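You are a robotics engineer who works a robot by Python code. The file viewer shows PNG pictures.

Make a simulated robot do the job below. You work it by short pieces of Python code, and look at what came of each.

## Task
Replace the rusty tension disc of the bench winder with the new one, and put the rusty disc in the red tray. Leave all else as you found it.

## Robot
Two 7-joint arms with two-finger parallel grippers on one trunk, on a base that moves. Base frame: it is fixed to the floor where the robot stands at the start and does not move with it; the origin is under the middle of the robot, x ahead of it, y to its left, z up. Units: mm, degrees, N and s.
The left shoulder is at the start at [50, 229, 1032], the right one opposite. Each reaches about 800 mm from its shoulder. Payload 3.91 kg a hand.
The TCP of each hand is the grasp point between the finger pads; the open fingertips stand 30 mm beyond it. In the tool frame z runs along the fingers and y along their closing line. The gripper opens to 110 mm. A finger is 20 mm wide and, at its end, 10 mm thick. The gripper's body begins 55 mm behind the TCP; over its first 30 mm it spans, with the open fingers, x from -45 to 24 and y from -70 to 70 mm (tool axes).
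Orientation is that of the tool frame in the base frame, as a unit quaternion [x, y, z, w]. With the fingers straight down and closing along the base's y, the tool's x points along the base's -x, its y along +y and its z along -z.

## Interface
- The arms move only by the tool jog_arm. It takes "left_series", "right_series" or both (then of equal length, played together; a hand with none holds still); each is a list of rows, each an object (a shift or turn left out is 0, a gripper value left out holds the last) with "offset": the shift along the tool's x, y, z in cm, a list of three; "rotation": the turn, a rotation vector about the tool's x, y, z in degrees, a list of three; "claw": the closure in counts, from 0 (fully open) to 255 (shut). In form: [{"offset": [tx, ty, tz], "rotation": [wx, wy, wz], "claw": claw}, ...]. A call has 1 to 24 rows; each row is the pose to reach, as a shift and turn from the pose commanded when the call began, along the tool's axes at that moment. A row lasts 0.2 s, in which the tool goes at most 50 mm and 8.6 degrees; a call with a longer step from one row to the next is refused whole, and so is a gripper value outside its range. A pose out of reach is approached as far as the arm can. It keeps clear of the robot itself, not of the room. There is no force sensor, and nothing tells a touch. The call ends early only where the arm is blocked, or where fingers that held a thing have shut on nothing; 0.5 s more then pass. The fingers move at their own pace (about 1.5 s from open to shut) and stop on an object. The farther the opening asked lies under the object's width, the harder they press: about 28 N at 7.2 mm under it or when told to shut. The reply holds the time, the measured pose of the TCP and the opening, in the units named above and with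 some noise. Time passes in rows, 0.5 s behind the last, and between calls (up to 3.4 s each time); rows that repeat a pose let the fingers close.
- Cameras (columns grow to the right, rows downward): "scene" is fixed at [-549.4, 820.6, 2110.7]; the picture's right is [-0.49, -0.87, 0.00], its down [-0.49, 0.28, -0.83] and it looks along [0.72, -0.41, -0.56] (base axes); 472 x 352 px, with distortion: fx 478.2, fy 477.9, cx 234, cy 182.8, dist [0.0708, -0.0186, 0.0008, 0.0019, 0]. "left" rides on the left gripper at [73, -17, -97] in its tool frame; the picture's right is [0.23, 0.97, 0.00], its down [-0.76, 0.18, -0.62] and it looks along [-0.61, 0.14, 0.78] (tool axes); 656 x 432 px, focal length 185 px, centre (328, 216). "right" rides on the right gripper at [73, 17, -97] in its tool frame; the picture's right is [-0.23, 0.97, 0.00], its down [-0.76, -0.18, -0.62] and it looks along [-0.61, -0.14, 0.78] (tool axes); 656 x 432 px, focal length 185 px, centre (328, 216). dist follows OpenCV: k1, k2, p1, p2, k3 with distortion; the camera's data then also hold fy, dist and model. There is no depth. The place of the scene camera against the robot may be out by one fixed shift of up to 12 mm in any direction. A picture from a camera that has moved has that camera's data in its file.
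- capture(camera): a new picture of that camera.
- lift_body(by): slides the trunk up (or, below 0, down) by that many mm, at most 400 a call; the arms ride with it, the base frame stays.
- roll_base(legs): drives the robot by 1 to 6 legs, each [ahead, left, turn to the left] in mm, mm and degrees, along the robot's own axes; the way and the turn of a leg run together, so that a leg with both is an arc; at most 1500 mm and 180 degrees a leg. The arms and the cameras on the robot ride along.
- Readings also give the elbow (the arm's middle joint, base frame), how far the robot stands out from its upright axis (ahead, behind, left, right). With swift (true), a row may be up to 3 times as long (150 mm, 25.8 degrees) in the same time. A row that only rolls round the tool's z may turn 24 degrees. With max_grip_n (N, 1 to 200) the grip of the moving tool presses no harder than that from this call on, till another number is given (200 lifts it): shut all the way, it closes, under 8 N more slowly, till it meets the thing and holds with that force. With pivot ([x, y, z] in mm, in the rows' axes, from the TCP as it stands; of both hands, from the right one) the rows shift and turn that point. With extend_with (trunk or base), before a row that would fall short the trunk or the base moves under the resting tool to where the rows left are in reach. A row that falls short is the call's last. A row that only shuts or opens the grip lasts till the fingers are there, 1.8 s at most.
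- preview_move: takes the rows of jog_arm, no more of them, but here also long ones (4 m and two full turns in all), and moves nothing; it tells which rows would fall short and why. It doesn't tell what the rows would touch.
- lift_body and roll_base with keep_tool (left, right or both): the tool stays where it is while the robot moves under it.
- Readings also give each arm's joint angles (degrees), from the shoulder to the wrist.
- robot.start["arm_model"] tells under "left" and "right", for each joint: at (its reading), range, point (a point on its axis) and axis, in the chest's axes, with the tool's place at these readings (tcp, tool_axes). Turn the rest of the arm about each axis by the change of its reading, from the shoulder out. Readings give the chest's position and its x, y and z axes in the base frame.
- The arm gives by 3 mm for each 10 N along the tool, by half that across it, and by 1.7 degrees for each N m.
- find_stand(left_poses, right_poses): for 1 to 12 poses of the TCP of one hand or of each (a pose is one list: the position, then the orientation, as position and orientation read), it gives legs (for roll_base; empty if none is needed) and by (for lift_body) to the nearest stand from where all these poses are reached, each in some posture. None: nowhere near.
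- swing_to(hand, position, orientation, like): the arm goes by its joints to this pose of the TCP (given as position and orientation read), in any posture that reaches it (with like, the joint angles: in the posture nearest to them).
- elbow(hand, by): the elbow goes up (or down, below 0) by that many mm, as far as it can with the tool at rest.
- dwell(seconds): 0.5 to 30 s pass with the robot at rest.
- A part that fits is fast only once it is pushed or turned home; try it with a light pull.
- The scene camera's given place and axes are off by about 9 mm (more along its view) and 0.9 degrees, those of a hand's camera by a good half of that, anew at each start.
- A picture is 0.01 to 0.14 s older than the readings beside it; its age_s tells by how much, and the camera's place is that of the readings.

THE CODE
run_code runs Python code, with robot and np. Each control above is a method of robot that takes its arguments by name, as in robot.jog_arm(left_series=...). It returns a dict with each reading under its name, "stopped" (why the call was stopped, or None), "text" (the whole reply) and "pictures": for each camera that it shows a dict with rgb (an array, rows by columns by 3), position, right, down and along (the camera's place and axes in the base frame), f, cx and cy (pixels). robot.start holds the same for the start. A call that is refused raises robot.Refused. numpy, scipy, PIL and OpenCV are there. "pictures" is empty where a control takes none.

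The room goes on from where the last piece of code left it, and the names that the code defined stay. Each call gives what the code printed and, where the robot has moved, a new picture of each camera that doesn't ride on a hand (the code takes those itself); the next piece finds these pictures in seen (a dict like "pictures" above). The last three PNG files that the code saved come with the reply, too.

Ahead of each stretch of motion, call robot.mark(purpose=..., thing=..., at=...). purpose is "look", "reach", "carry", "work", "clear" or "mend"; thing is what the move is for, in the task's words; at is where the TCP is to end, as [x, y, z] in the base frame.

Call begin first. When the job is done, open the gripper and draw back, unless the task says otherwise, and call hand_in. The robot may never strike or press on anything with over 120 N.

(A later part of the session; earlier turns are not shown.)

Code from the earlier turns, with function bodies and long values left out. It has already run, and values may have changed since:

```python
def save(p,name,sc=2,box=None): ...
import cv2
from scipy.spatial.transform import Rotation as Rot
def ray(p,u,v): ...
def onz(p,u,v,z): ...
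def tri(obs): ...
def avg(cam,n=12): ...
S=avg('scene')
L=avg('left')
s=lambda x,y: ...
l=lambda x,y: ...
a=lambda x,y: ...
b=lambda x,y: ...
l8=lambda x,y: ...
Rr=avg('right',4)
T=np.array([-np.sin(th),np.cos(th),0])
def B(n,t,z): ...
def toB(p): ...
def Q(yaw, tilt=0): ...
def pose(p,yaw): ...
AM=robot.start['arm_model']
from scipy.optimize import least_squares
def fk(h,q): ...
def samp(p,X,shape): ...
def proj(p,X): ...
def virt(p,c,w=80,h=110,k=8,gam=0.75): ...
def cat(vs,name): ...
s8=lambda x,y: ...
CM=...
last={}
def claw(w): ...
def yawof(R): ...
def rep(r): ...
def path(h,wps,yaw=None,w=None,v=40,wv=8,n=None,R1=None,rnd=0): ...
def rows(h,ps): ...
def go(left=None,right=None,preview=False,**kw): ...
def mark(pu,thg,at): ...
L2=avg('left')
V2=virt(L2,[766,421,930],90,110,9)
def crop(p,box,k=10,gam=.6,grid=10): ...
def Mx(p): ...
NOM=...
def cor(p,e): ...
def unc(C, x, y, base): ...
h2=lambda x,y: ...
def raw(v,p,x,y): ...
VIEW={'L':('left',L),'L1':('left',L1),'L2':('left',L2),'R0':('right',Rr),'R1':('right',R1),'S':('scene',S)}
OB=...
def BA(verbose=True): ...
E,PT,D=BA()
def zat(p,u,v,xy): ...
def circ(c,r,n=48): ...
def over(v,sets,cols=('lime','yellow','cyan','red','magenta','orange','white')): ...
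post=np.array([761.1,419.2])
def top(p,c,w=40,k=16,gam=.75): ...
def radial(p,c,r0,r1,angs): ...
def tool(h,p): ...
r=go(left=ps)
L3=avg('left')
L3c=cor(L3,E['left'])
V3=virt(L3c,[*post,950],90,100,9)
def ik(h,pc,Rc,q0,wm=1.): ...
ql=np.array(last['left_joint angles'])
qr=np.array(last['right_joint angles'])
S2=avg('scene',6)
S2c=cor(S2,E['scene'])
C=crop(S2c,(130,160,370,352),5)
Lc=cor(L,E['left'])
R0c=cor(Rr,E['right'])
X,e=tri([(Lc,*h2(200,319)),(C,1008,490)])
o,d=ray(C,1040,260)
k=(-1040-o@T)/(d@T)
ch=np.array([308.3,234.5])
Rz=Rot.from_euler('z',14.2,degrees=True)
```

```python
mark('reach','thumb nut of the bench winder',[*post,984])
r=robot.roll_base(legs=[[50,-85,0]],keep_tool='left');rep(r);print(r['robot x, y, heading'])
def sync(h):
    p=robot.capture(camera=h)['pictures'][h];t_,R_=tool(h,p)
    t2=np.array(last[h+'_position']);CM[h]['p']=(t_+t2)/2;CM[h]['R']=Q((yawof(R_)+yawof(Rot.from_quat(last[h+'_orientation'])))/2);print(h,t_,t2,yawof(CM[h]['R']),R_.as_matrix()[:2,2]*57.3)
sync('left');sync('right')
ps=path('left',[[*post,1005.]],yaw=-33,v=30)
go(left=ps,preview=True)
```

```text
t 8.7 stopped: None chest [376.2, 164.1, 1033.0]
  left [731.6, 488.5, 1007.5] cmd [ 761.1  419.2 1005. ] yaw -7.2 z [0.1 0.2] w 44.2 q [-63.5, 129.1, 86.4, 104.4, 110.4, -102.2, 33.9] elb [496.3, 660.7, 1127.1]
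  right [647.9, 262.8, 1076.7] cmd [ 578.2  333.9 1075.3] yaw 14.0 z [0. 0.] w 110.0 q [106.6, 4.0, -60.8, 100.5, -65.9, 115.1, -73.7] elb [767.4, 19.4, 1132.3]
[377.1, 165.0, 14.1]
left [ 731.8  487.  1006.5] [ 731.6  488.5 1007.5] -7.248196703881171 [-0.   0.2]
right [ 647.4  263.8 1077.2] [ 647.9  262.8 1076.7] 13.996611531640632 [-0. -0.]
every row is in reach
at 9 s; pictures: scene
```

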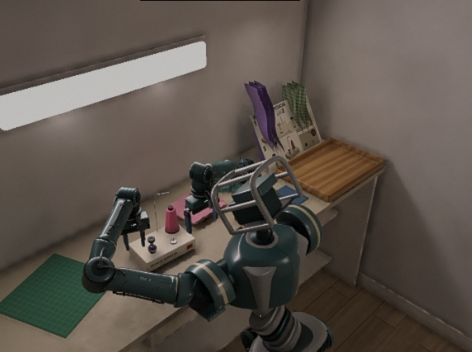

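```python
_go=go
def go(left=None,right=None,**kw):
    d={h:list(x) for h,x in(('left',left),('right',right)) if x}
    n=max(len(x) for x in d.values())
    for x in d.values(): x+=[x[-1]]*(n-len(x))
    t=robot.preview_move(**{h+'_series':rows(h,x) for h,x in d.items()})['text']
    if 'every row is in reach' not in t: raise RuntimeError(t)
    r=_go(left,right,**kw)
    for x in r['text'].split('\n'):
        if 'allow' in x or 'reach' in x or 'block' in x: print(x)
    return r
R3=avg('right');R3c=cor(R3,E['right'])
r=go(left=ps)
def look(h,n=12):
    p=avg(h,n);print(h,'tool by camera',tool(h,p)[0]);return p,cor(p,E[h])
L4,L4c=look('left')
ST=[(964,13.5),(953,13.5),(926,12),(920,16),(909.5,16),(900,11),(964,3)]
V4=virt(L4c,[*post,950],70,90,10)
cat([over(V4,[circ([*post,z],r_) for z,r_ in ST]),over(virt(R3c,[*post,940],70,90,10),[circ([*post,z],r_) for z,r_ in ST])],'v.png');save(R3,'r.png')
```

```text
t 10.0 stopped: None chest [376.4, 163.9, 1032.6]
  left [759.4, 420.1, 1002.2] cmd [ 761.1  419.2 1005. ] yaw -33.1 z [0.2 0.3] w 44.2 q [-55.3, 142.2, 74.2, 100.5, 117.2, -91.5, 12.2] elb [538.1, 621.3, 1173.5]
  right [648.1, 262.6, 1076.6] cmd [ 647.6  263.3 1076.9] yaw 14.0 z [0. 0.] w 110.0 q [106.7, 3.9, -60.8, 100.4, -65.9, 115.1, -73.7] elb [767.4, 22.3, 1133.6]
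left joints allow a turn about the tool's z of: [180.0, -160.0]
left tool by camera [ 761.   420.2 1001.4]
at 10 s; pictures: scene, v.png, r.png
```

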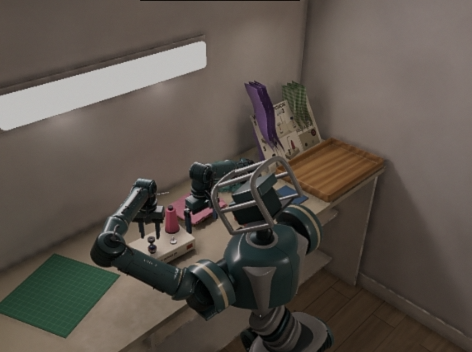

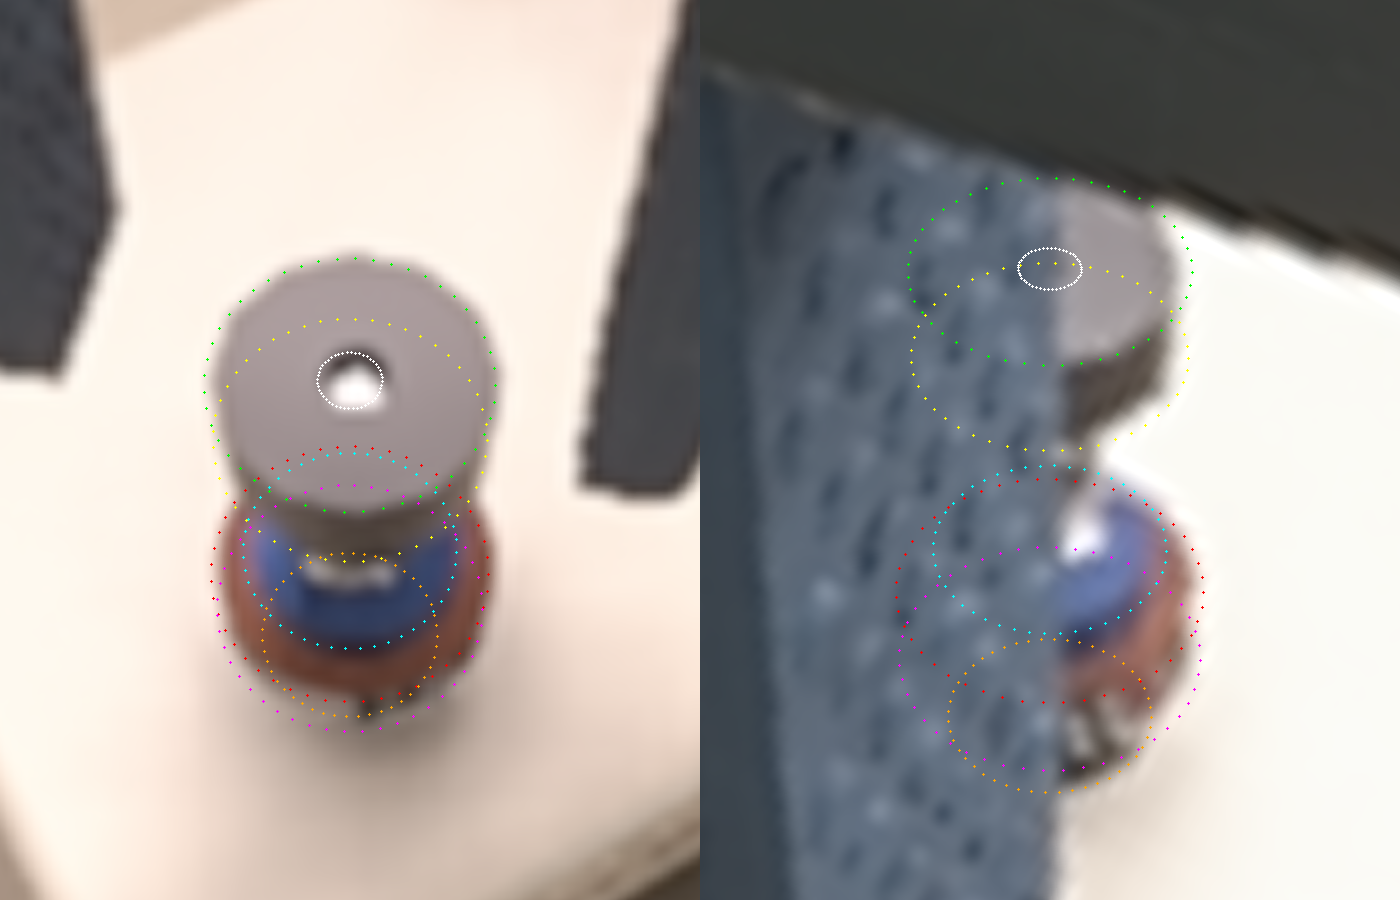

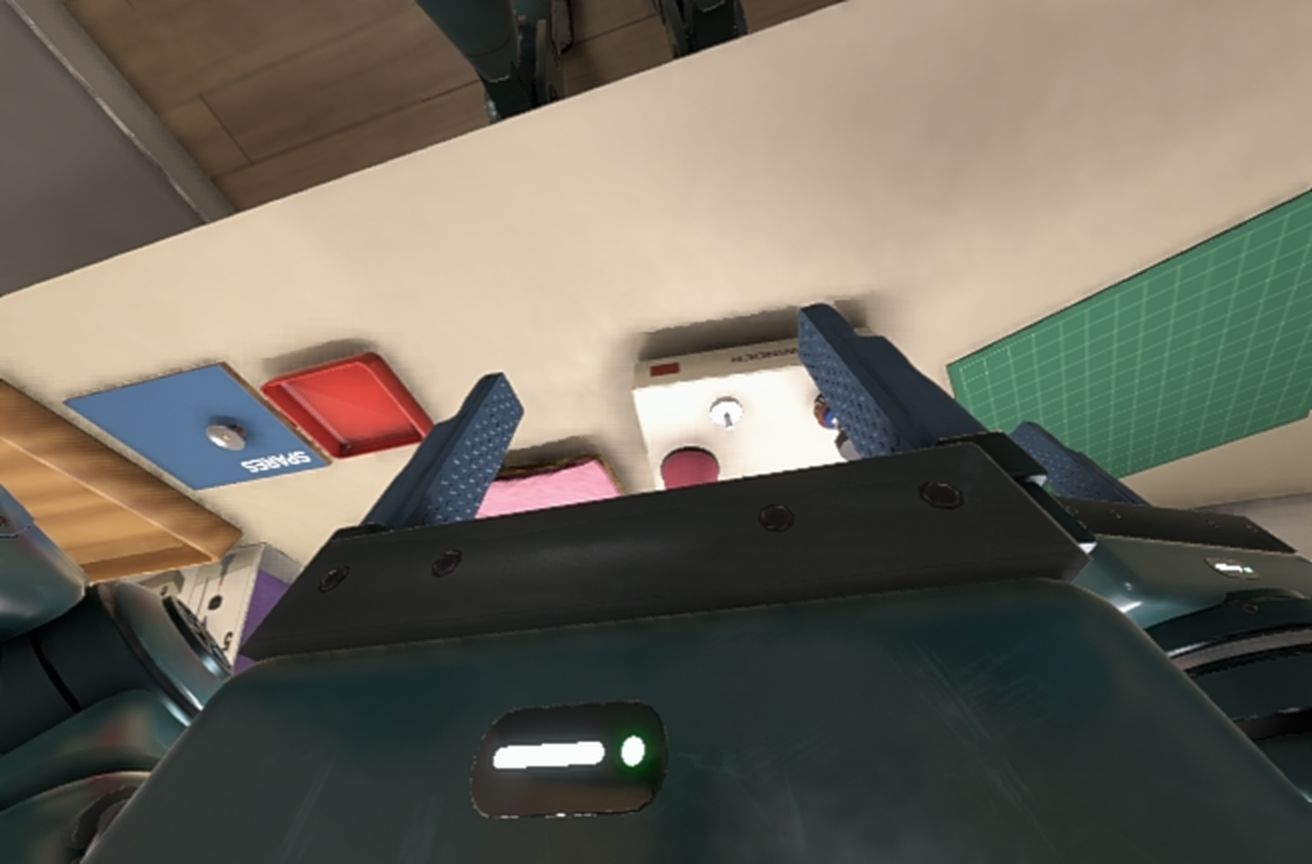

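```python
np.set_printoptions(precision=2)
VIEW.update(L3=('left',L3),L4=('left',L4),R3=('right',R3))
OB['nut']={'L2':raw(V2,L2,412,294),'L3':raw(V3,L3,411,368),'L4':raw(V4,L4,355,379)}
OB['g1'].update(L3=h2(736,325),R3=h2(946,365));OB['g3']['L3']=h2(1181,428)
OB['wb']['L3']=h2(633,457);OB['wf']['L3']=h2(607,276);OB['wire']['L3']=raw(V3,L3,428,107)
OB['new']['R3']=h2(225,436);OB['m1']['R3']=h2(218,363);OB['m3']['R3']=h2(196,490)
E,PT,D=BA()
def cv(v): h,p=VIEW[v];return cor(p,E[h]+D[v])
def intool(v,X):
    h,p=VIEW[v];c=cv(v);ct=cor(dict(NOM[h]),E[h]);return ct['position']+Mx(ct)@(Mx(c).T@(X-c['position']))
print('nut in tool',intool('L4',PT['nut']))
```

```text
{'left': array([ 0.73, -0.25, -6.28, -0.13, -0.  ,  0.15]), 'right': array([ 3.22,  2.52,  5.96, -0.96,  0.01, -0.17]), 'scene': array([-0.55,  2.31, -4.9 ,  0.09,  0.18, -0.47])} [-0.75  0.56  0.04] sd [0.48 0.69 1.26 0.22 0.16 0.11 0.48 0.72 1.11 0.25 0.15 0.11]
{'g1': array([753.25, 550.89, 850.32]), 'g2': array([570.84, 786.83, 850.2 ]), 'g3': array([805.77, 966.38, 852.29]), 'wf': array([716.08, 460.33, 896.28]), 'wb': array([846.73, 484.34, 899.13]), 'wire': array([860.95, 357.51, 898.88]), 'rust': array([760.65, 418.62, 920.88]), 'pin': array([772.29, 328.91, 927.88]), 'm1': array([ 758.81, -149.87,  856.9 ]), 'm3': array([ 939.2 , -310.49,  858.15]), 'new': array([ 836.29, -185.31,  873.9 ]), 'nut': array([758.38, 419.95, 966.74])}
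{'L': array([ 0.05,  0.09, -0.09, -0.01,  0.02, -0.02]), 'L1': array([ 0.01, -0.19, -0.54,  0.03, -0.01, -0.06]), 'L2': array([-0.28, -0.34, -0.77, -0.02, -0.03,  0.09]), 'R0': array([ 0.18, -0.02, -0.21, -0.  ,  0.06, -0.01]), 'R1': array([ 0.17,  0.08, -0.07, -0.  , -0.07,  0.01]), 'L3': array([ 0.95,  0.16,  1.54,  0.01,  0.06, -0.05]), 'L4': array([-0.45,  0.26,  0.04, -0.01, -0.02, -0.  ]), 'R3': array([-0.06, -0.04,  0.59, -0.01, -0.01,  0.06])}
[(('wf', 'L2'), array([0. , 0.8])), (('wf', 'L3'), array([-1.2, -0.1])), (('wire', 'L3'), array([ 3.1, -0.1])), (('nut', 'L3'), array([2.1, 0.4])), (('left', 56.3, -1, 1), array([0.7, 0.1]))]
nut in tool [ 2.5  -1.43 34.82]
at 10 s; pictures: none, as the robot has not moved
```

```python
OB['nut']={'L2':raw(V2,L2,412,294),'L3':raw(V3,L3c,411,368),'L4':raw(V4,L4c,355,379)}
OB['wire']['L3']=raw(V3,L3c,428,107)
E,PT,D=BA()
print('nut in tool',intool('L4',PT['nut']))
```

```text
{'left': array([ 0.66, -0.24, -6.59, -0.14,  0.02,  0.15]), 'right': array([ 3.25,  2.55,  5.79, -0.96, -0.  , -0.17]), 'scene': array([-0.5 ,  2.22, -4.53,  0.08,  0.16, -0.49])} [-0.74  0.64  0.04] sd [0.47 0.68 1.28 0.22 0.15 0.11 0.47 0.72 1.13 0.25 0.15 0.11]
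{'g1': array([753.35, 550.8 , 850.06]), 'g2': array([570.76, 787.02, 850.26]), 'g3': array([805.71, 966.63, 852.54]), 'wf': array([715.95, 460.25, 896.08]), 'wb': array([847.59, 483.94, 898.41]), 'wire': array([858.4 , 360.23, 900.82]), 'rust': array([760.56, 418.96, 921.07]), 'pin': array([772.78, 328.98, 927.42]), 'm1': array([ 758.35, -149.17,  857.47]), 'm3': array([ 938.3 , -309.3 ,  858.84]), 'new': array([ 835.61, -184.42,  874.53]), 'nut': array([761.09, 418.8 , 964.29])}
{'L': array([ 0.03,  0.09, -0.09, -0.01,  0.01, -0.03]), 'L1': array([ 0.08, -0.18, -0.48,  0.03, -0.01, -0.05]), 'L2': array([-0.34, -0.24, -0.18, -0.01,  0.01,  0.07]), 'R0': array([ 0.16, -0.03, -0.18, -0.  ,  0.05, -0.01]), 'R1': array([ 0.23,  0.05, -0.1 , -0.01, -0.06,  0.01]), 'L3': array([ 0.12,  0.17,  0.23, -0.  , -0.  , -0.03]), 'L4': array([ 0.05,  0.06,  0.01, -0.  ,  0.  ,  0.  ]), 'R3': array([-0.09, -0.08,  0.75, -0.  , -0.01,  0.06])}
[(('left', 56.3, -1, 1), array([0.7, 0.1]))]
nut in tool [-0.71 -1.44 37.17]
at 10 s; pictures: none, as the robot has not moved
```

```python
def rel(h,d): return CM[h]['p']+CM[h]['R'].apply(d)
def grip(ps,w): return ps+[(ps[-1][0],ps[-1][1],claw(w))]
def here(h): return [(CM[h]['p'],CM[h]['R'],CM[h]['c'])]
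post=np.array([761.0,418.9])
tg=rel('left',[-0.7,-1.4,17.5]);NUT0=tg.copy()
r=go(left=grip(path('left',[tg],n=3),0),max_grip_n=28)
L5,L5c=look('left')
def tcam(h,p): # picture with the camera in a z-up copy of the tool frame (x ahead, y left)
    c=cor(dict(NOM[h]),E[h]);F=np.diag([-1.,1,-1])
    return dict(p,**{k:F@c[k] for k in('position','right','down','along')})
def fing(w): return np.array([[x,s_*(w/2+.5),-30] for s_ in(-1,1) for x in np.linspace(-9.3,9.3,9)])
V5=virt(tcam('left',L5),[0,0,-30],70,90,10)
cat([over(V5,[circ([0,0,-19.7],13.3),circ([0,0,-19.7],3),circ([0,0,-63.3],15.7),fing(last['left_gripper_width'])])],'v.png')
```

```text
t 11.6 stopped: None chest [376.5, 164.0, 1032.6]
  left [760.7, 418.6, 986.1] cmd [760.92 417.64 987.5 ] yaw -32.9 z [0.28 0.15] w 26.5 q [-56.5, 142.0, 73.1, 102.0, 116.0, -89.4, 13.2] elb [539.9, 621.3, 1168.7]
  right [648.2, 262.7, 1076.6] cmd [ 647.63  263.29 1076.94] yaw 14.0 z [0. 0.] w 110.0 q [106.7, 3.9, -60.8, 100.4, -65.9, 115.1, -73.7] elb [767.4, 22.3, 1133.6]
left joints allow a turn about the tool's z of: [180.0, -160.0]
left tool by camera [760.96 418.46 986.21]
at 12 s; pictures: scene, v.png
```

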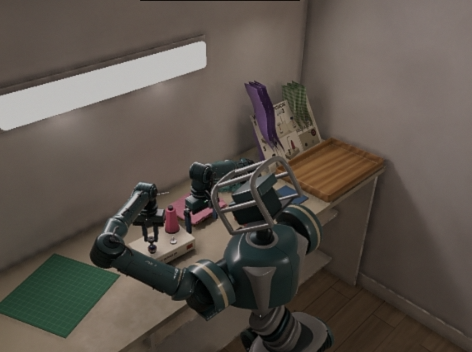

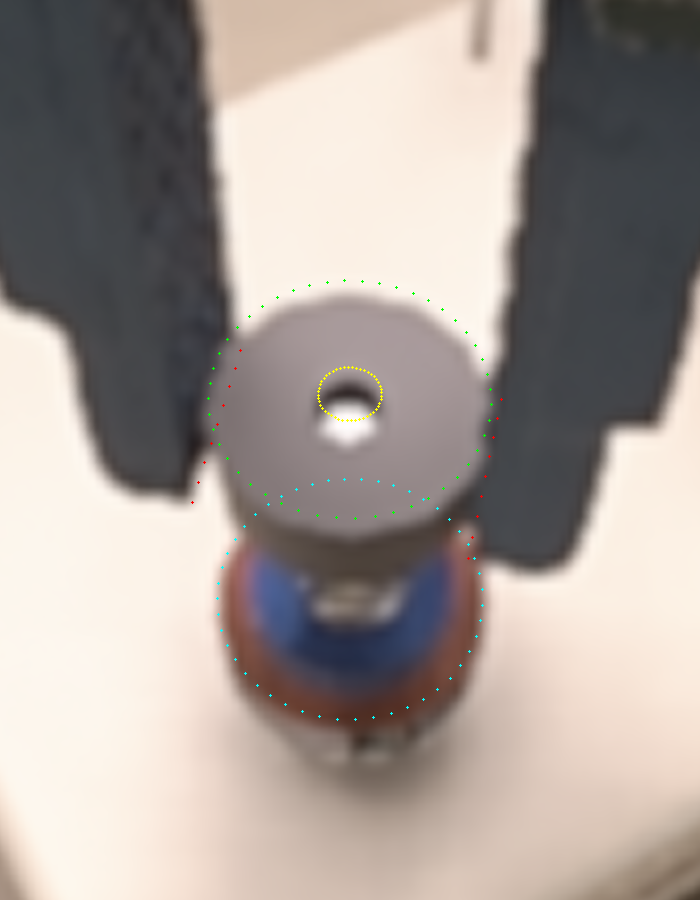

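```python
mark('work','thumb nut of the bench winder',[*post,987])
r=go(left=path('left',[CM['left']['p']],yaw=117,wv=17))
L6,L6c=look('left')
V6=virt(tcam('left',L6),[0,0,-30],70,90,10)
md=[circ([0,0,-22.2],13.3),circ([0,0,-22.2],3),circ([0,0,-65.5],15.7),fing(26.5)]
cat([over(V5,md),over(V6,md)],'v.png');save(L6,'l.png')
```

```text
t 14.1 stopped: None chest [376.4, 164.3, 1033.5]
  left [759.8, 418.7, 986.1] cmd [760.92 417.64 987.5 ] yaw 117.2 z [-0.2   0.12] w 26.5 q [-44.6, 146.7, 57.0, 101.7, 125.5, -80.3, 157.3] elb [525.2, 596.2, 1216.0]
  right [647.9, 263.1, 1076.8] cmd [ 647.63  263.29 1076.94] yaw 14.0 z [0. 0.] w 110.0 q [106.6, 3.9, -60.9, 100.5, -66.0, 115.0, -73.7] elb [765.8, 22.5, 1132.0]
left joints allow a turn about the tool's z of: [330.0, -10.0]
left tool by camera [761.89 418.66 988.7 ]
at 14 s; pictures: scene, v.png, l.png
```

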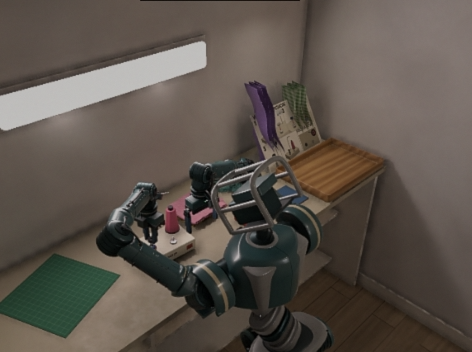

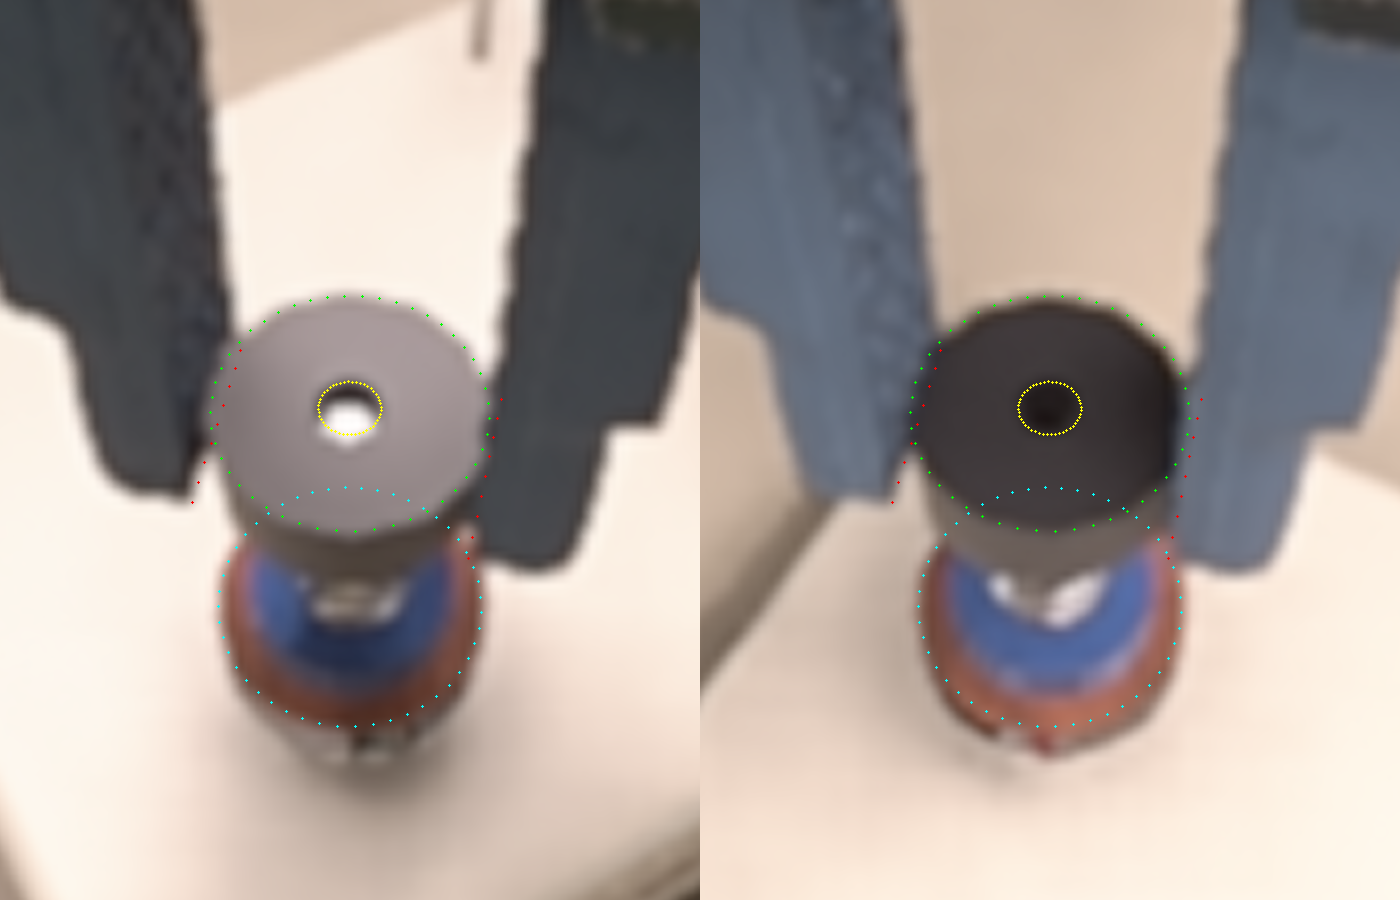

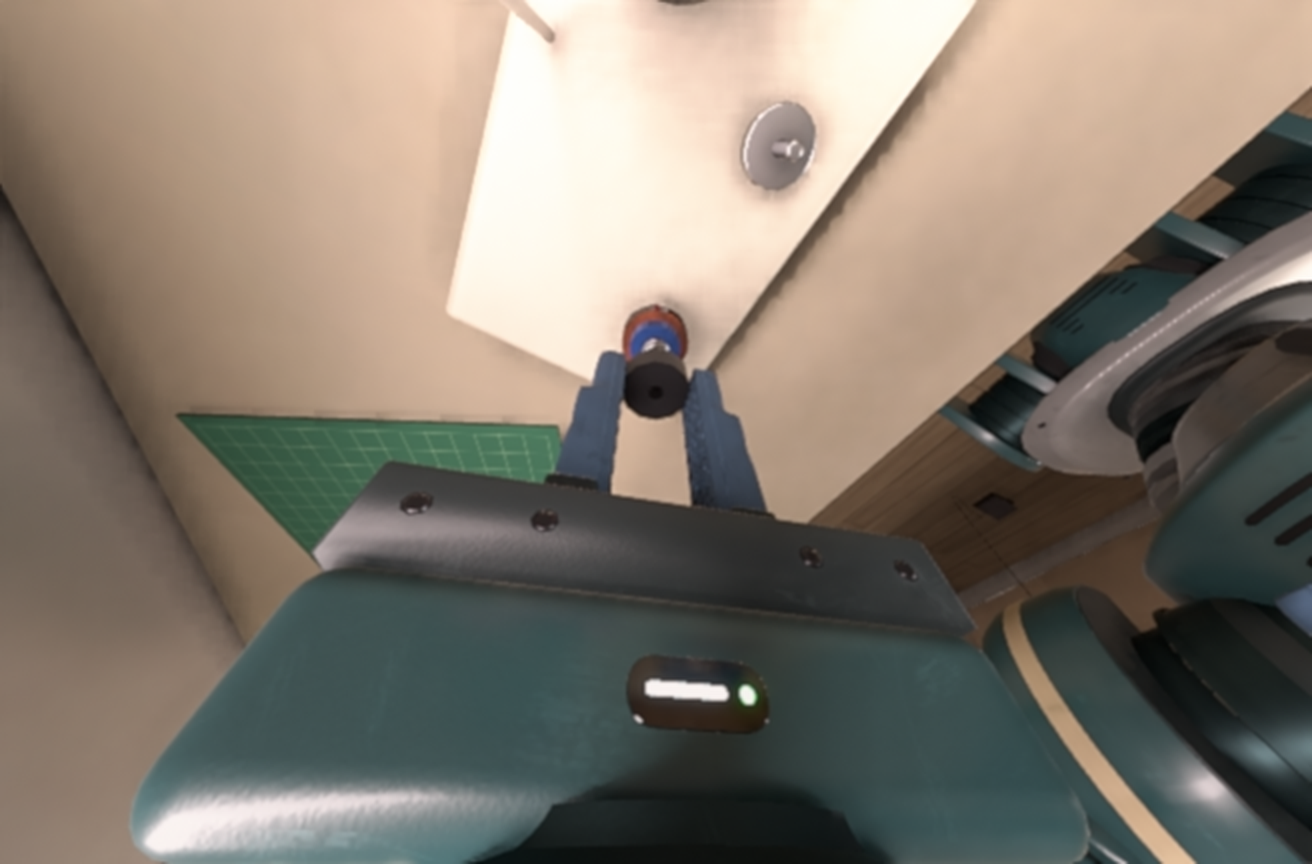

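```python
r=go(left=path('left',[CM['left']['p']+[0,0,4.5]],n=2))
L7,L7c=look('left')
V7=virt(tcam('left',L7),[0,0,-30],70,90,10)
cat([over(V6,md),over(V7,md)],'v.png')
def flow(pa,pb,pts):
    A,Bb=[cv2.cvtColor(np.clip(p['rgb'],0,255).astype(np.uint8),cv2.COLOR_RGB2GRAY) for p in(pa,pb)]
    q,st_,_=cv2.calcOpticalFlowPyrLK(A,Bb,np.float32(pts).reshape(-1,1,2),None,winSize=(15,15),maxLevel=2);return q.reshape(-1,2)
def shift(pa,pb,Xs): # camera shift from picture a (corrected) to b
    u=proj(pa,Xs);q=flow(pa,pb,u)
    s_=least_squares(lambda d:(proj(dict(pa,position=pa['position']+d),Xs)-q).ravel(),np.zeros(3));return s_.x,np.abs(s_.fun).max()
XS=np.array([PT['wire'],PT['pin'],PT['wb'],PT['g1'],onz(L6c,89,207,851)])
print(shift(L6c,L7,XS))
```

```text
t 14.7 stopped: None chest [377.6, 164.2, 1034.4]
  left [759.8, 418.7, 986.1] cmd [760.92 417.64 992.  ] yaw 117.2 z [-0.1   0.06] w 26.5 q [-44.4, 146.5, 57.0, 101.9, 125.5, -80.2, 157.3] elb [521.4, 596.5, 1216.5]
  right [648.9, 262.1, 1077.1] cmd [ 647.63  263.29 1076.94] yaw 14.0 z [-0.11 -0.01] w 110.0 q [106.6, 4.0, -60.9, 100.5, -66.0, 115.1, -73.7] elb [768.9, 21.1, 1132.8]
left joints allow a turn about the tool's z of: [330.0, -10.0]
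left tool by camera [761.85 418.69 988.73]
(array([0.12, 0.02, 0.18]), np.float64(0.09097636585124746))
at 15 s; pictures: scene, v.png
```

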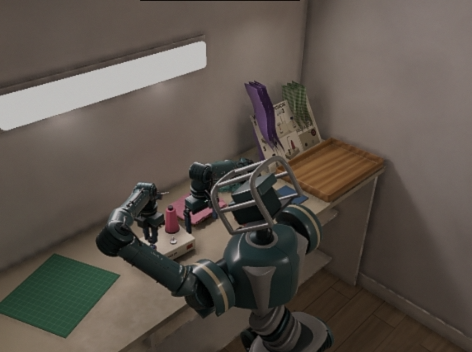

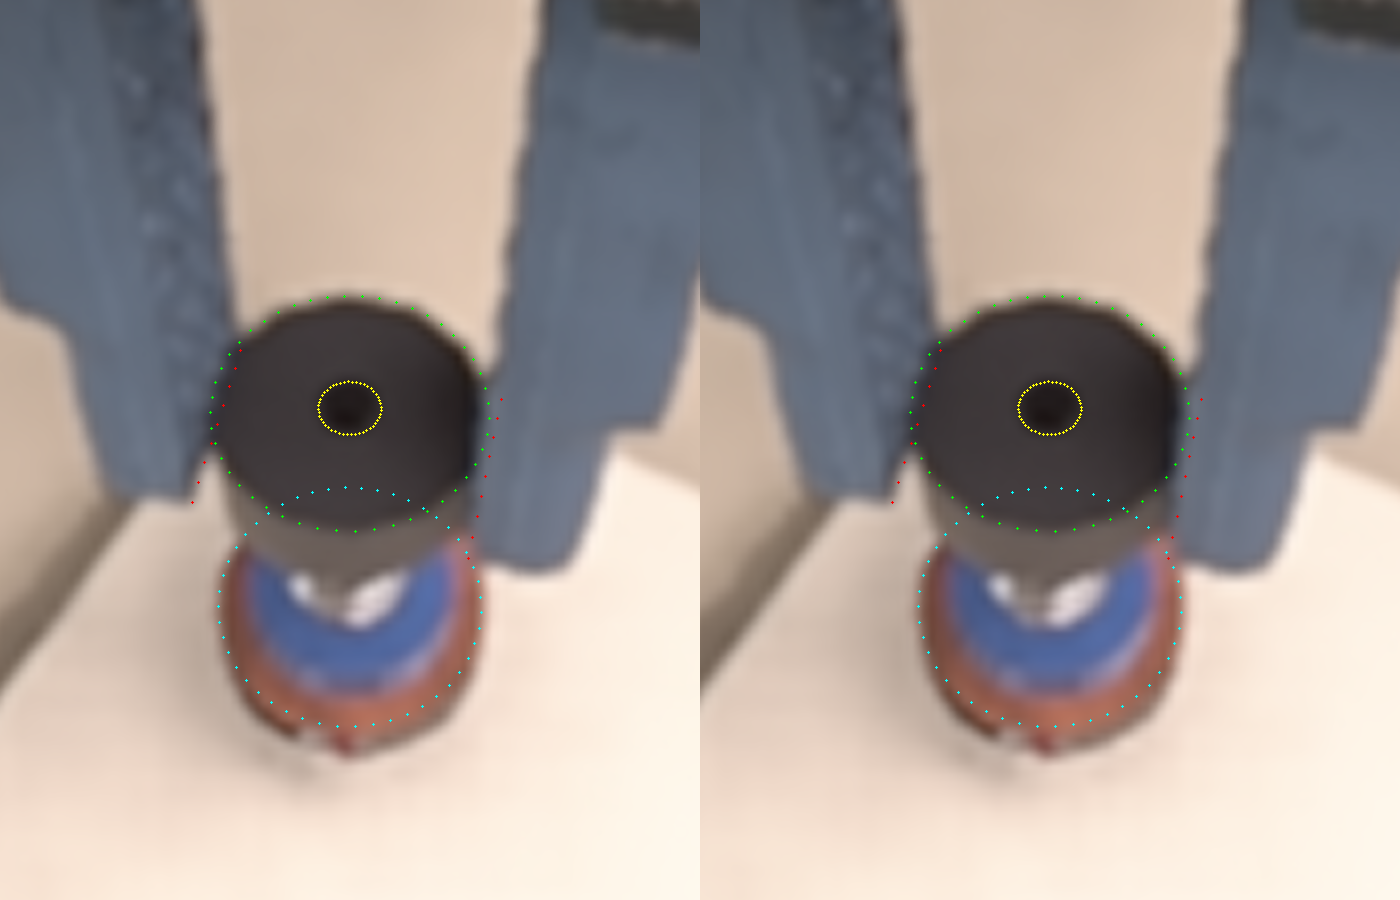

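```python
def rows(h,ps):
    c=CM[h];Ri=c['R'].inv();out=[];prev=np.zeros(3)
    for p,R,g in ps:
        rv=(Ri*R).as_rotvec(degrees=True)
        if np.abs(rv[:2]).max()<1e-3:
            rv=np.array([0,0,rv[2]+360*round((prev[2]-rv[2])/360)])
        prev=rv
        out.append(dict(offset=[round(float(x),5) for x in Ri.apply(p-c['p'])/10],rotation=[round(float(x),4) for x in rv],claw=int(round(g))))
    return out
def spin(p,y0,y1,w,dz=0,step=22):
    n=int(np.ceil(abs(y1-y0)/step))+1;wt=np.ones(n);wt[0]=wt[-1]=.5;us=np.cumsum(wt)/wt.sum()
    return [(np.array(p,float)+[0,0,dz*u],Q(y0+(y1-y0)*u),claw(w)) for u in us]
p=np.array([*NUT0[:2],987.5])
ps=[(p,Q(117),255),(p,Q(117),claw(37))]+spin(p,117,-183,37)
r=go(left=ps)
L8,L8c=look('left')
V8=virt(tcam('left',L8),[0,0,-30],70,90,10)
cat([over(V6,md),over(V8,md)],'v.png')
```

```text
t 18.8 stopped: None chest [375.9, 162.6, 1032.1]
  left [760.8, 416.8, 985.6] cmd [760.92 417.64 987.5 ] yaw 176.8 z [0.12 0.23] w 37.3 q [-55.6, 142.5, 72.0, 101.7, 116.8, -88.9, -137.6] elb [535.5, 622.3, 1172.0]
  right [647.8, 262.1, 1075.4] cmd [ 647.63  263.29 1076.94] yaw 14.0 z [0. 0.] w 110.0 q [106.7, 3.9, -60.8, 100.4, -65.9, 115.2, -73.7] elb [767.2, 19.9, 1131.5]
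left joints allow a turn about the tool's z of: [30.0, -310.0]
left tool by camera [761.67 417.12 985.54]
at 19 s; pictures: scene, v.png
```

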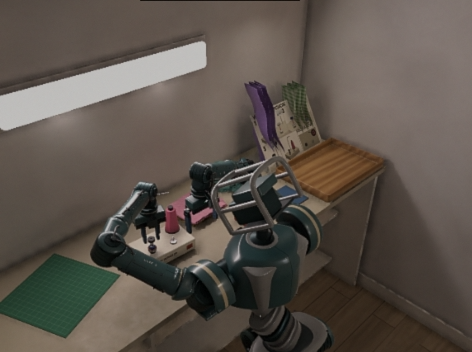

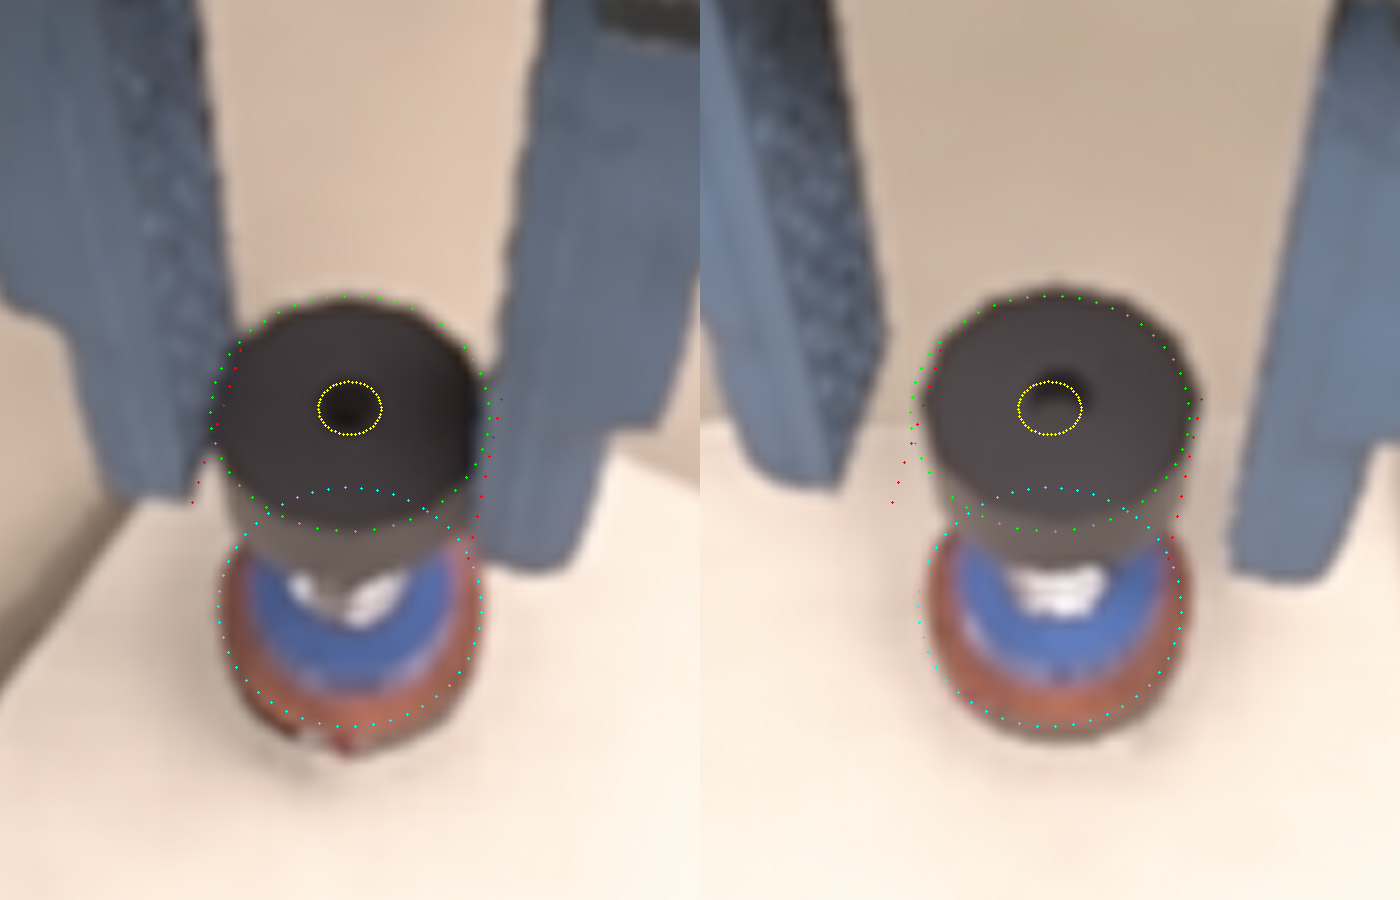

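```python
p=np.array([760.9,418.5,987.5])
ps=[(p,Q(-183),claw(37)),(p,Q(-183),255)]
try: r=go(left=ps+spin(p,-183,117,0,dz=4))
except robot.Refused as e:
    print(e);p2=p+[0,0,2.5];r=go(left=ps+[(p2,Q(-176),255)]+spin(p2,-176,117,0))
L9,L9c=look('left')
V9=virt(tcam('left',L9),[0,0,-30],70,90,10)
cat([over(V6,md),over(V9,md)],'v.png');print(shift(L6c,L9,XS))
```

```text
t 22.7 stopped: None chest [376.1, 162.5, 1032.6]
  left [761.3, 418.6, 988.2] cmd [760.9 418.5 991.5] yaw 117.1 z [ 0.04 -0.16] w 26.4 q [-44.0, 146.7, 56.5, 101.7, 125.9, -79.9, 156.9] elb [519.3, 597.1, 1217.1]
  right [648.0, 262.0, 1075.4] cmd [ 647.63  263.29 1076.94] yaw 14.0 z [0. 0.] w 110.0 q [106.7, 3.9, -60.8, 100.4, -65.9, 115.1, -73.7] elb [767.2, 19.9, 1131.5]
left joints allow a turn about the tool's z of: [330.0, -10.0]
left tool by camera [761.31 418.6  988.35]
(array([ 0.45, -1.35,  1.94]), np.float64(3.213905845360074))
at 23 s; pictures: scene, v.png
```

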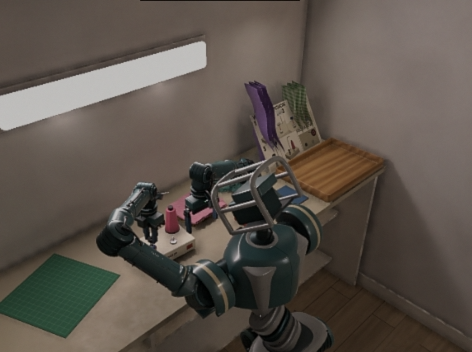

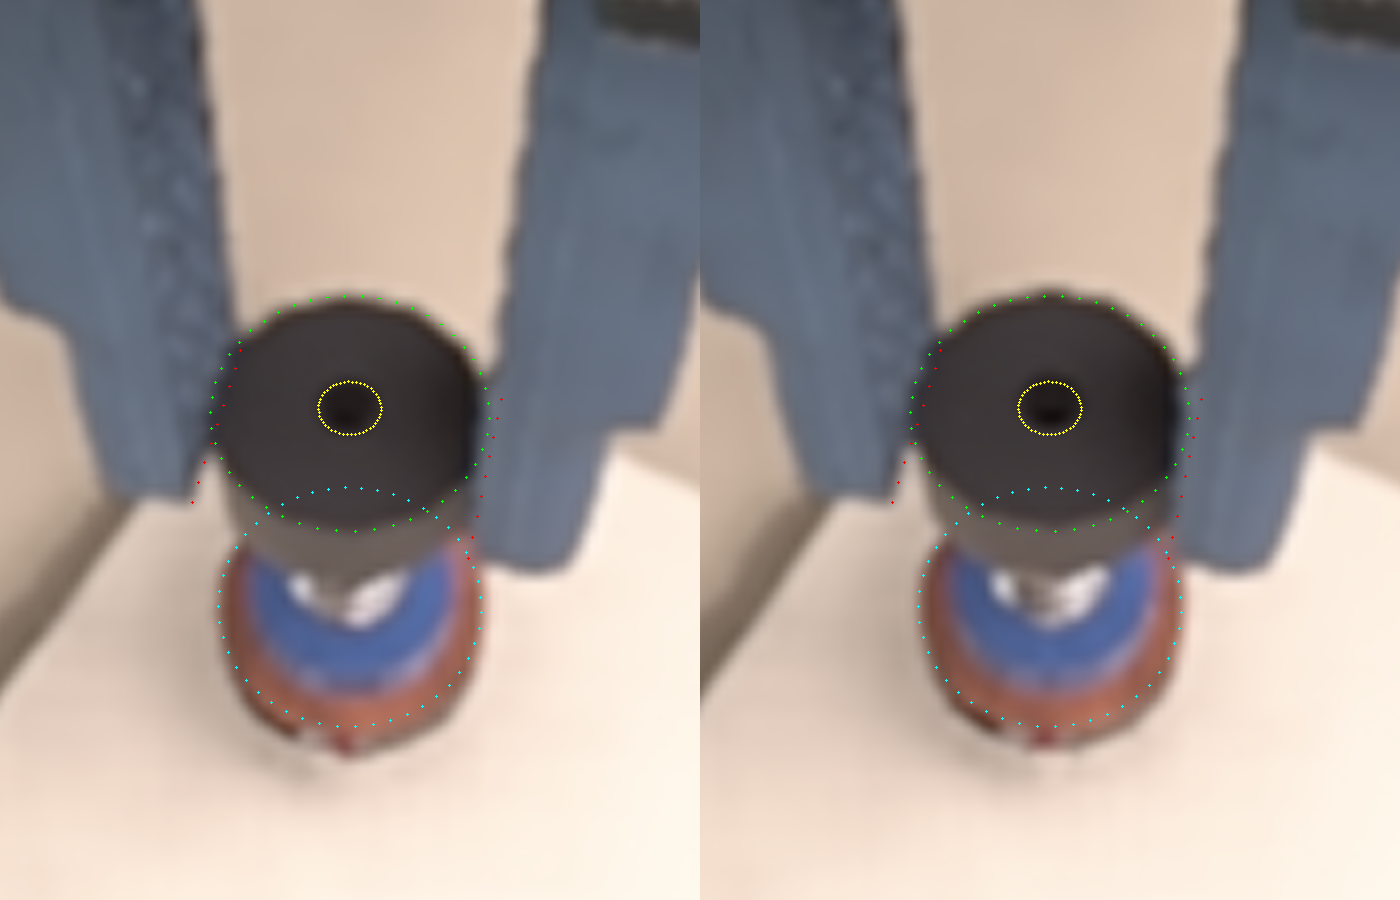

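```python
from scipy.ndimage import map_coordinates,gaussian_filter
def patchshift(pa,pb,uv,hw=6,init=(0,0),mask=None):
    A=gaussian_filter(np.asarray(pa['rgb'],float),(.7,.7,0));Bb=gaussian_filter(np.asarray(pb['rgb'],float),(.7,.7,0))
    if mask is None:
        u,v=np.meshgrid(np.arange(-hw,hw+.1,.5)+uv[0],np.arange(-hw,hw+.1,.5)+uv[1]);u=u.ravel();v=v.ravel()
    else: u,v=mask.T
    g=lambda I,du,dv:np.stack([map_coordinates(I[...,c],[v+dv,u+du],order=1,mode='nearest') for c in range(3)],1)
    a0=g(A,0,0)
    s_=least_squares(lambda x:(g(Bb,x[0],x[1])*(1+x[2])-a0).ravel(),[init[0]+.01,init[1]+.01,0],diff_step=None)
    return s_.x[:2],np.sqrt(np.mean(s_.fun**2))
LM=[(h2(549,36),900,5),(h2(778,145),905,24),(h2(448,315),899,7),(h2(180,414),851,8),(h2(553,428),851,4),(h2(400,440),851,9),(h2(300,470),851,10),(h2(655,314),921,7)]
Xs=np.array([onz(L6c,*uv,z) for uv,z,_ in LM])
for pb in (L7,L9):
    sh=[patchshift(L6,pb,uv,hw) for uv,z,hw in LM];print(sh)
    q=np.array([uv for uv,_,_ in LM])+np.array([x[0] for x in sh])
    s_=least_squares(lambda e:(proj(cor(L6c,e),Xs)-q).ravel(),np.zeros(6),loss='soft_l1',f_scale=.1);pc=cor(L6c,s_.x);print(pc['position']-L6c['position'],s_.x[3:],s_.fun)
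    un=np.array(h2(655,392));ns=patchshift(L6,pb,h2(655,408),7);print(ns,patchshift(L6,pb,un,5))
    n0=zat(L6c,*un,post);print(n0,zat(pc,*(un+ns[0]),n0[:2]))
R4=avg('right');R4c=cor(R4,E['right']);S3=avg('scene',30)
cat([virt(R4c,[*post,945],70,90,6),virt(cor(S,E['scene']),[*post,945],70,90,6),virt(cor(S3,E['scene']),[*post,945],70,90,6)],'v.png')
```

```text
[(array([0.13, 0.12]), np.float64(2.054512238788805)), (array([0.09, 0.12]), np.float64(2.0811330074261565)), (array([ 0.19, -0.05]), np.float64(0.5386572128143008)), (array([ 0.16, -0.06]), np.float64(1.578113188596496)), (array([0.06, 0.03]), np.float64(0.7297909264978687)), (array([ 0.05, -0.02]), np.float64(0.4031024869112965)), (array([ 0.07, -0.03]), np.float64(0.35647430533598207)), (array([0.04, 0.04]), np.float64(1.4981087729640274))]
[-0.05  0.03  0.08] [ 0.03 -0.02 -0.03] [ 0.04  0.01 -0.02 -0.02 -0.08  0.05 -0.   -0.01 -0.01 -0.    0.02  0.
  0.01 -0.01  0.02 -0.01]
(array([-0.03,  0.  ]), np.float64(0.2524608692348641)) (array([-0.11,  0.01]), np.float64(0.31435918969330456))
[761.31 419.16 965.71] [761.35 419.19 965.72]
[(array([-1.67,  2.97]), np.float64(3.1015902550619994)), (array([-1.74,  0.04]), np.float64(4.397563484430334)), (array([1.21, 1.92]), np.float64(1.219449161178092)), (array([4.83, 3.09]), np.float64(2.7571731788468616)), (array([1.43, 0.93]), np.float64(3.34975800291879)), (array([2.38, 1.6 ]), np.float64(3.6036155349006624)), (array([3.38, 2.09]), np.float64(0.7141336222841914)), (array([-0.13,  0.58]), np.float64(5.6260110050405485))]
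[-0.88 -1.11  0.8 ] [ 0.14 -0.6   0.65] [ 0.07  0.04  0.06 -0.03 -0.13  0.08 -0.04 -0.01 -0.08 -0.05  0.02  0.08
  0.15 -0.03 -0.08 -0.08]
(array([-0.16,  0.72]), np.float64(1.8530595734291322)) (array([-0.48,  0.45]), np.float64(0.844315569288652))
[761.31 419.16 965.71] [761.39 419.23 966.42]
at 23 s; pictures: v.png
```

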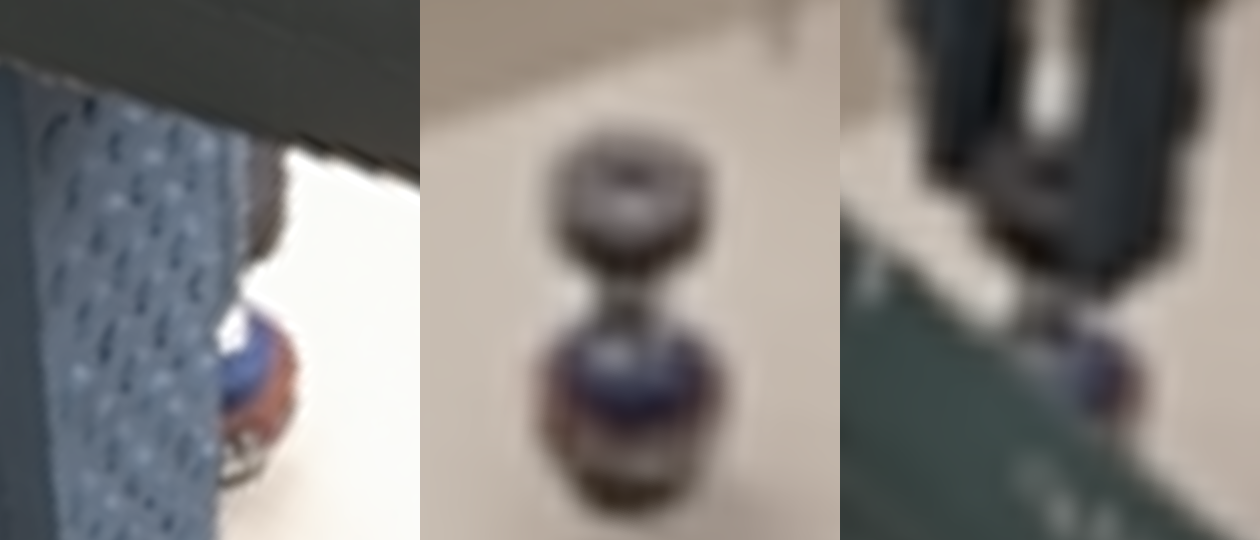

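```python
R3c=cor(R3,E['right']);R4=avg('right',30)
u=proj(R3c,[*(post+[7,-7]),920])[0];sh,_=patchshift(R3,R4,u+[-2,0],4);print(u,sh)
u2=proj(R3c,PT['pin'])[0];print(patchshift(R3,R4,u2+[0,-4],9))
R4a=dict(R3c,rgb=R4['rgb'],cx=328+sh[0],cy=216+sh[1])
ms=[circ([*(post+[-1,1]),z],r_) for z,r_ in [(953,13.3),(926.5,12),(921,15.7)]]
cat([over(virt(q,[*post,945],50,70,13),ms) for q in (R3c,R4a)],'v.png')
cat([virt(tcam('left',q),[0,0,-30],36,56,13,gam=.5) for q in (L5,L6,L9)],'w.png')
```

```text
[411.55 209.2 ] [0.02 0.02]
(array([-0.18, -0.01]), np.float64(4.79666799924913))
at 23 s; pictures: v.png, w.png
```

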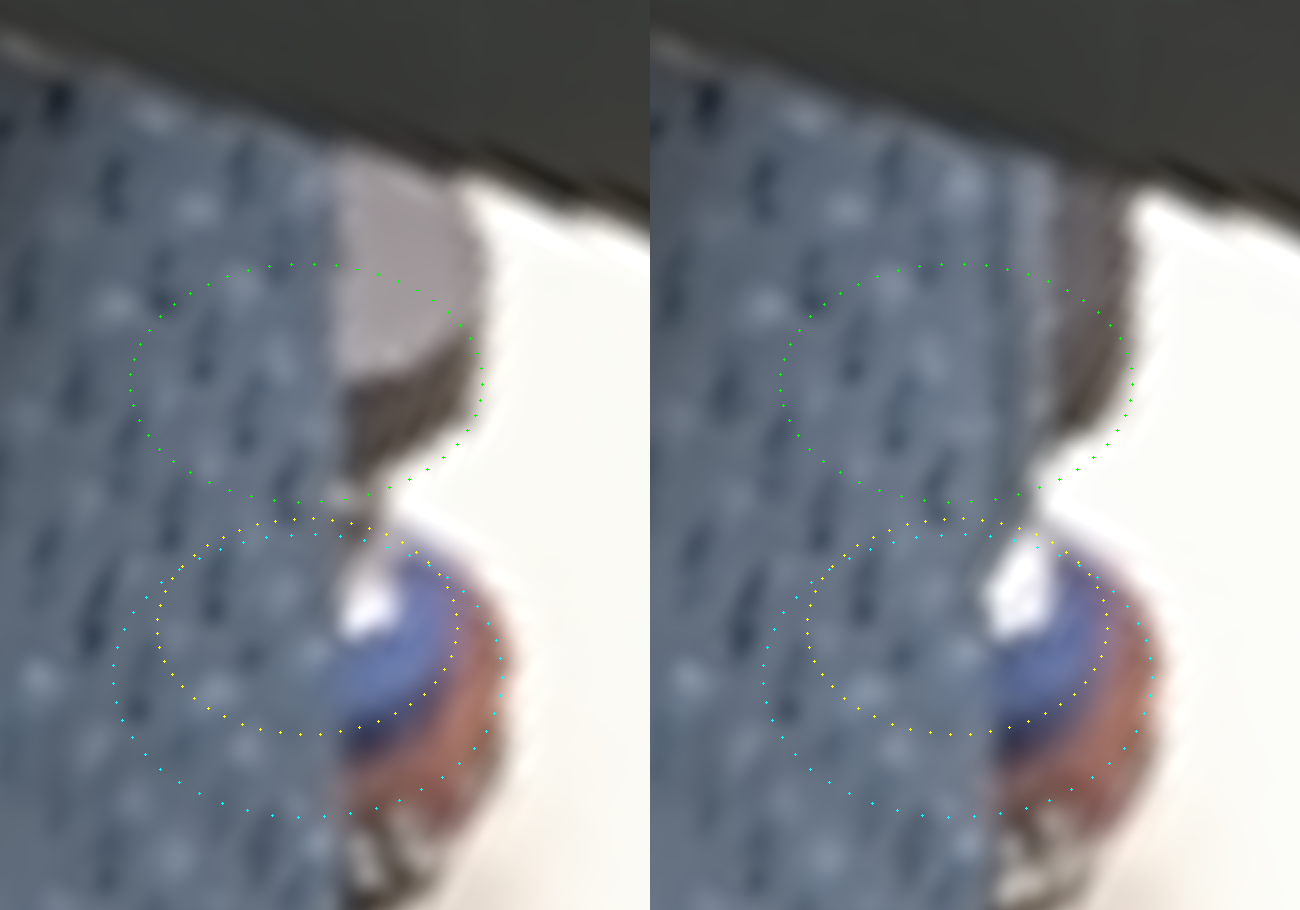

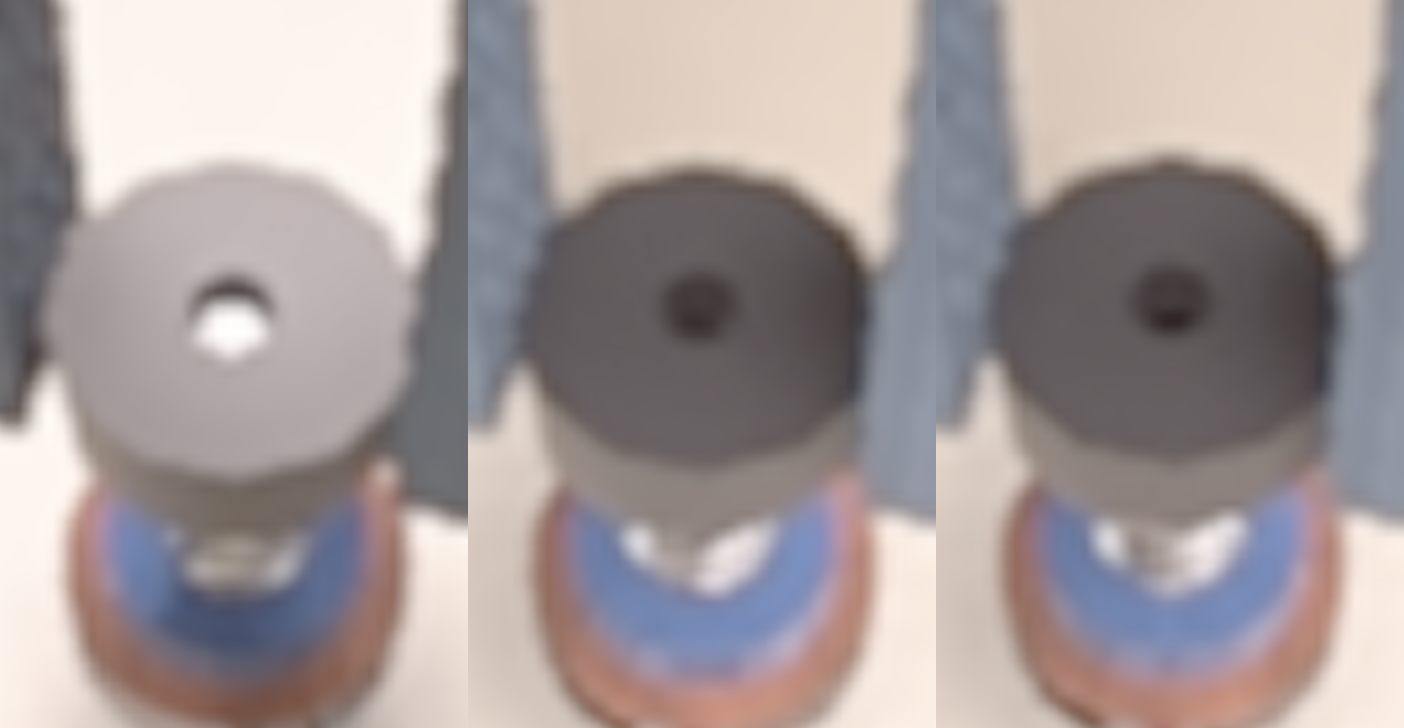

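```python
L9b=avg('left',40)
vs=[]
for q in (L6,L7,L8,L9b):
    v=virt(tcam('left',q),[0,0,-22],14,14,24,gam=1);g=v['rgb'].mean(2);g=(g-g.min())/(g.max()-g.min())*255;vs.append(dict(rgb=np.repeat(g[...,None],3,2)))
cat(vs,'v.png')
for q in (R3c,R4a):
    v=virt(q,[*post,945],50,70,13,gam=1)['rgb'].mean(2);o=[]
    for x in range(410,470,10):
        col=v[380:495,x];mid=(col.min()+col.max())/2;o.append(380+np.argmax(col>mid))
    print(o,np.mean(o),[400+np.argmax(v[y,400:540]>165) for y in (340,360,380)])
```

```text
[np.int64(460), np.int64(454), np.int64(449), np.int64(439), np.int64(432), np.int64(428)] 443.6666666666667 [np.int64(484), np.int64(483), np.int64(478)]
[np.int64(451), np.int64(442), np.int64(438), np.int64(434), np.int64(427), np.int64(418)] 435.0 [np.int64(487), np.int64(484), np.int64(476)]
at 23 s; pictures: v.png
```

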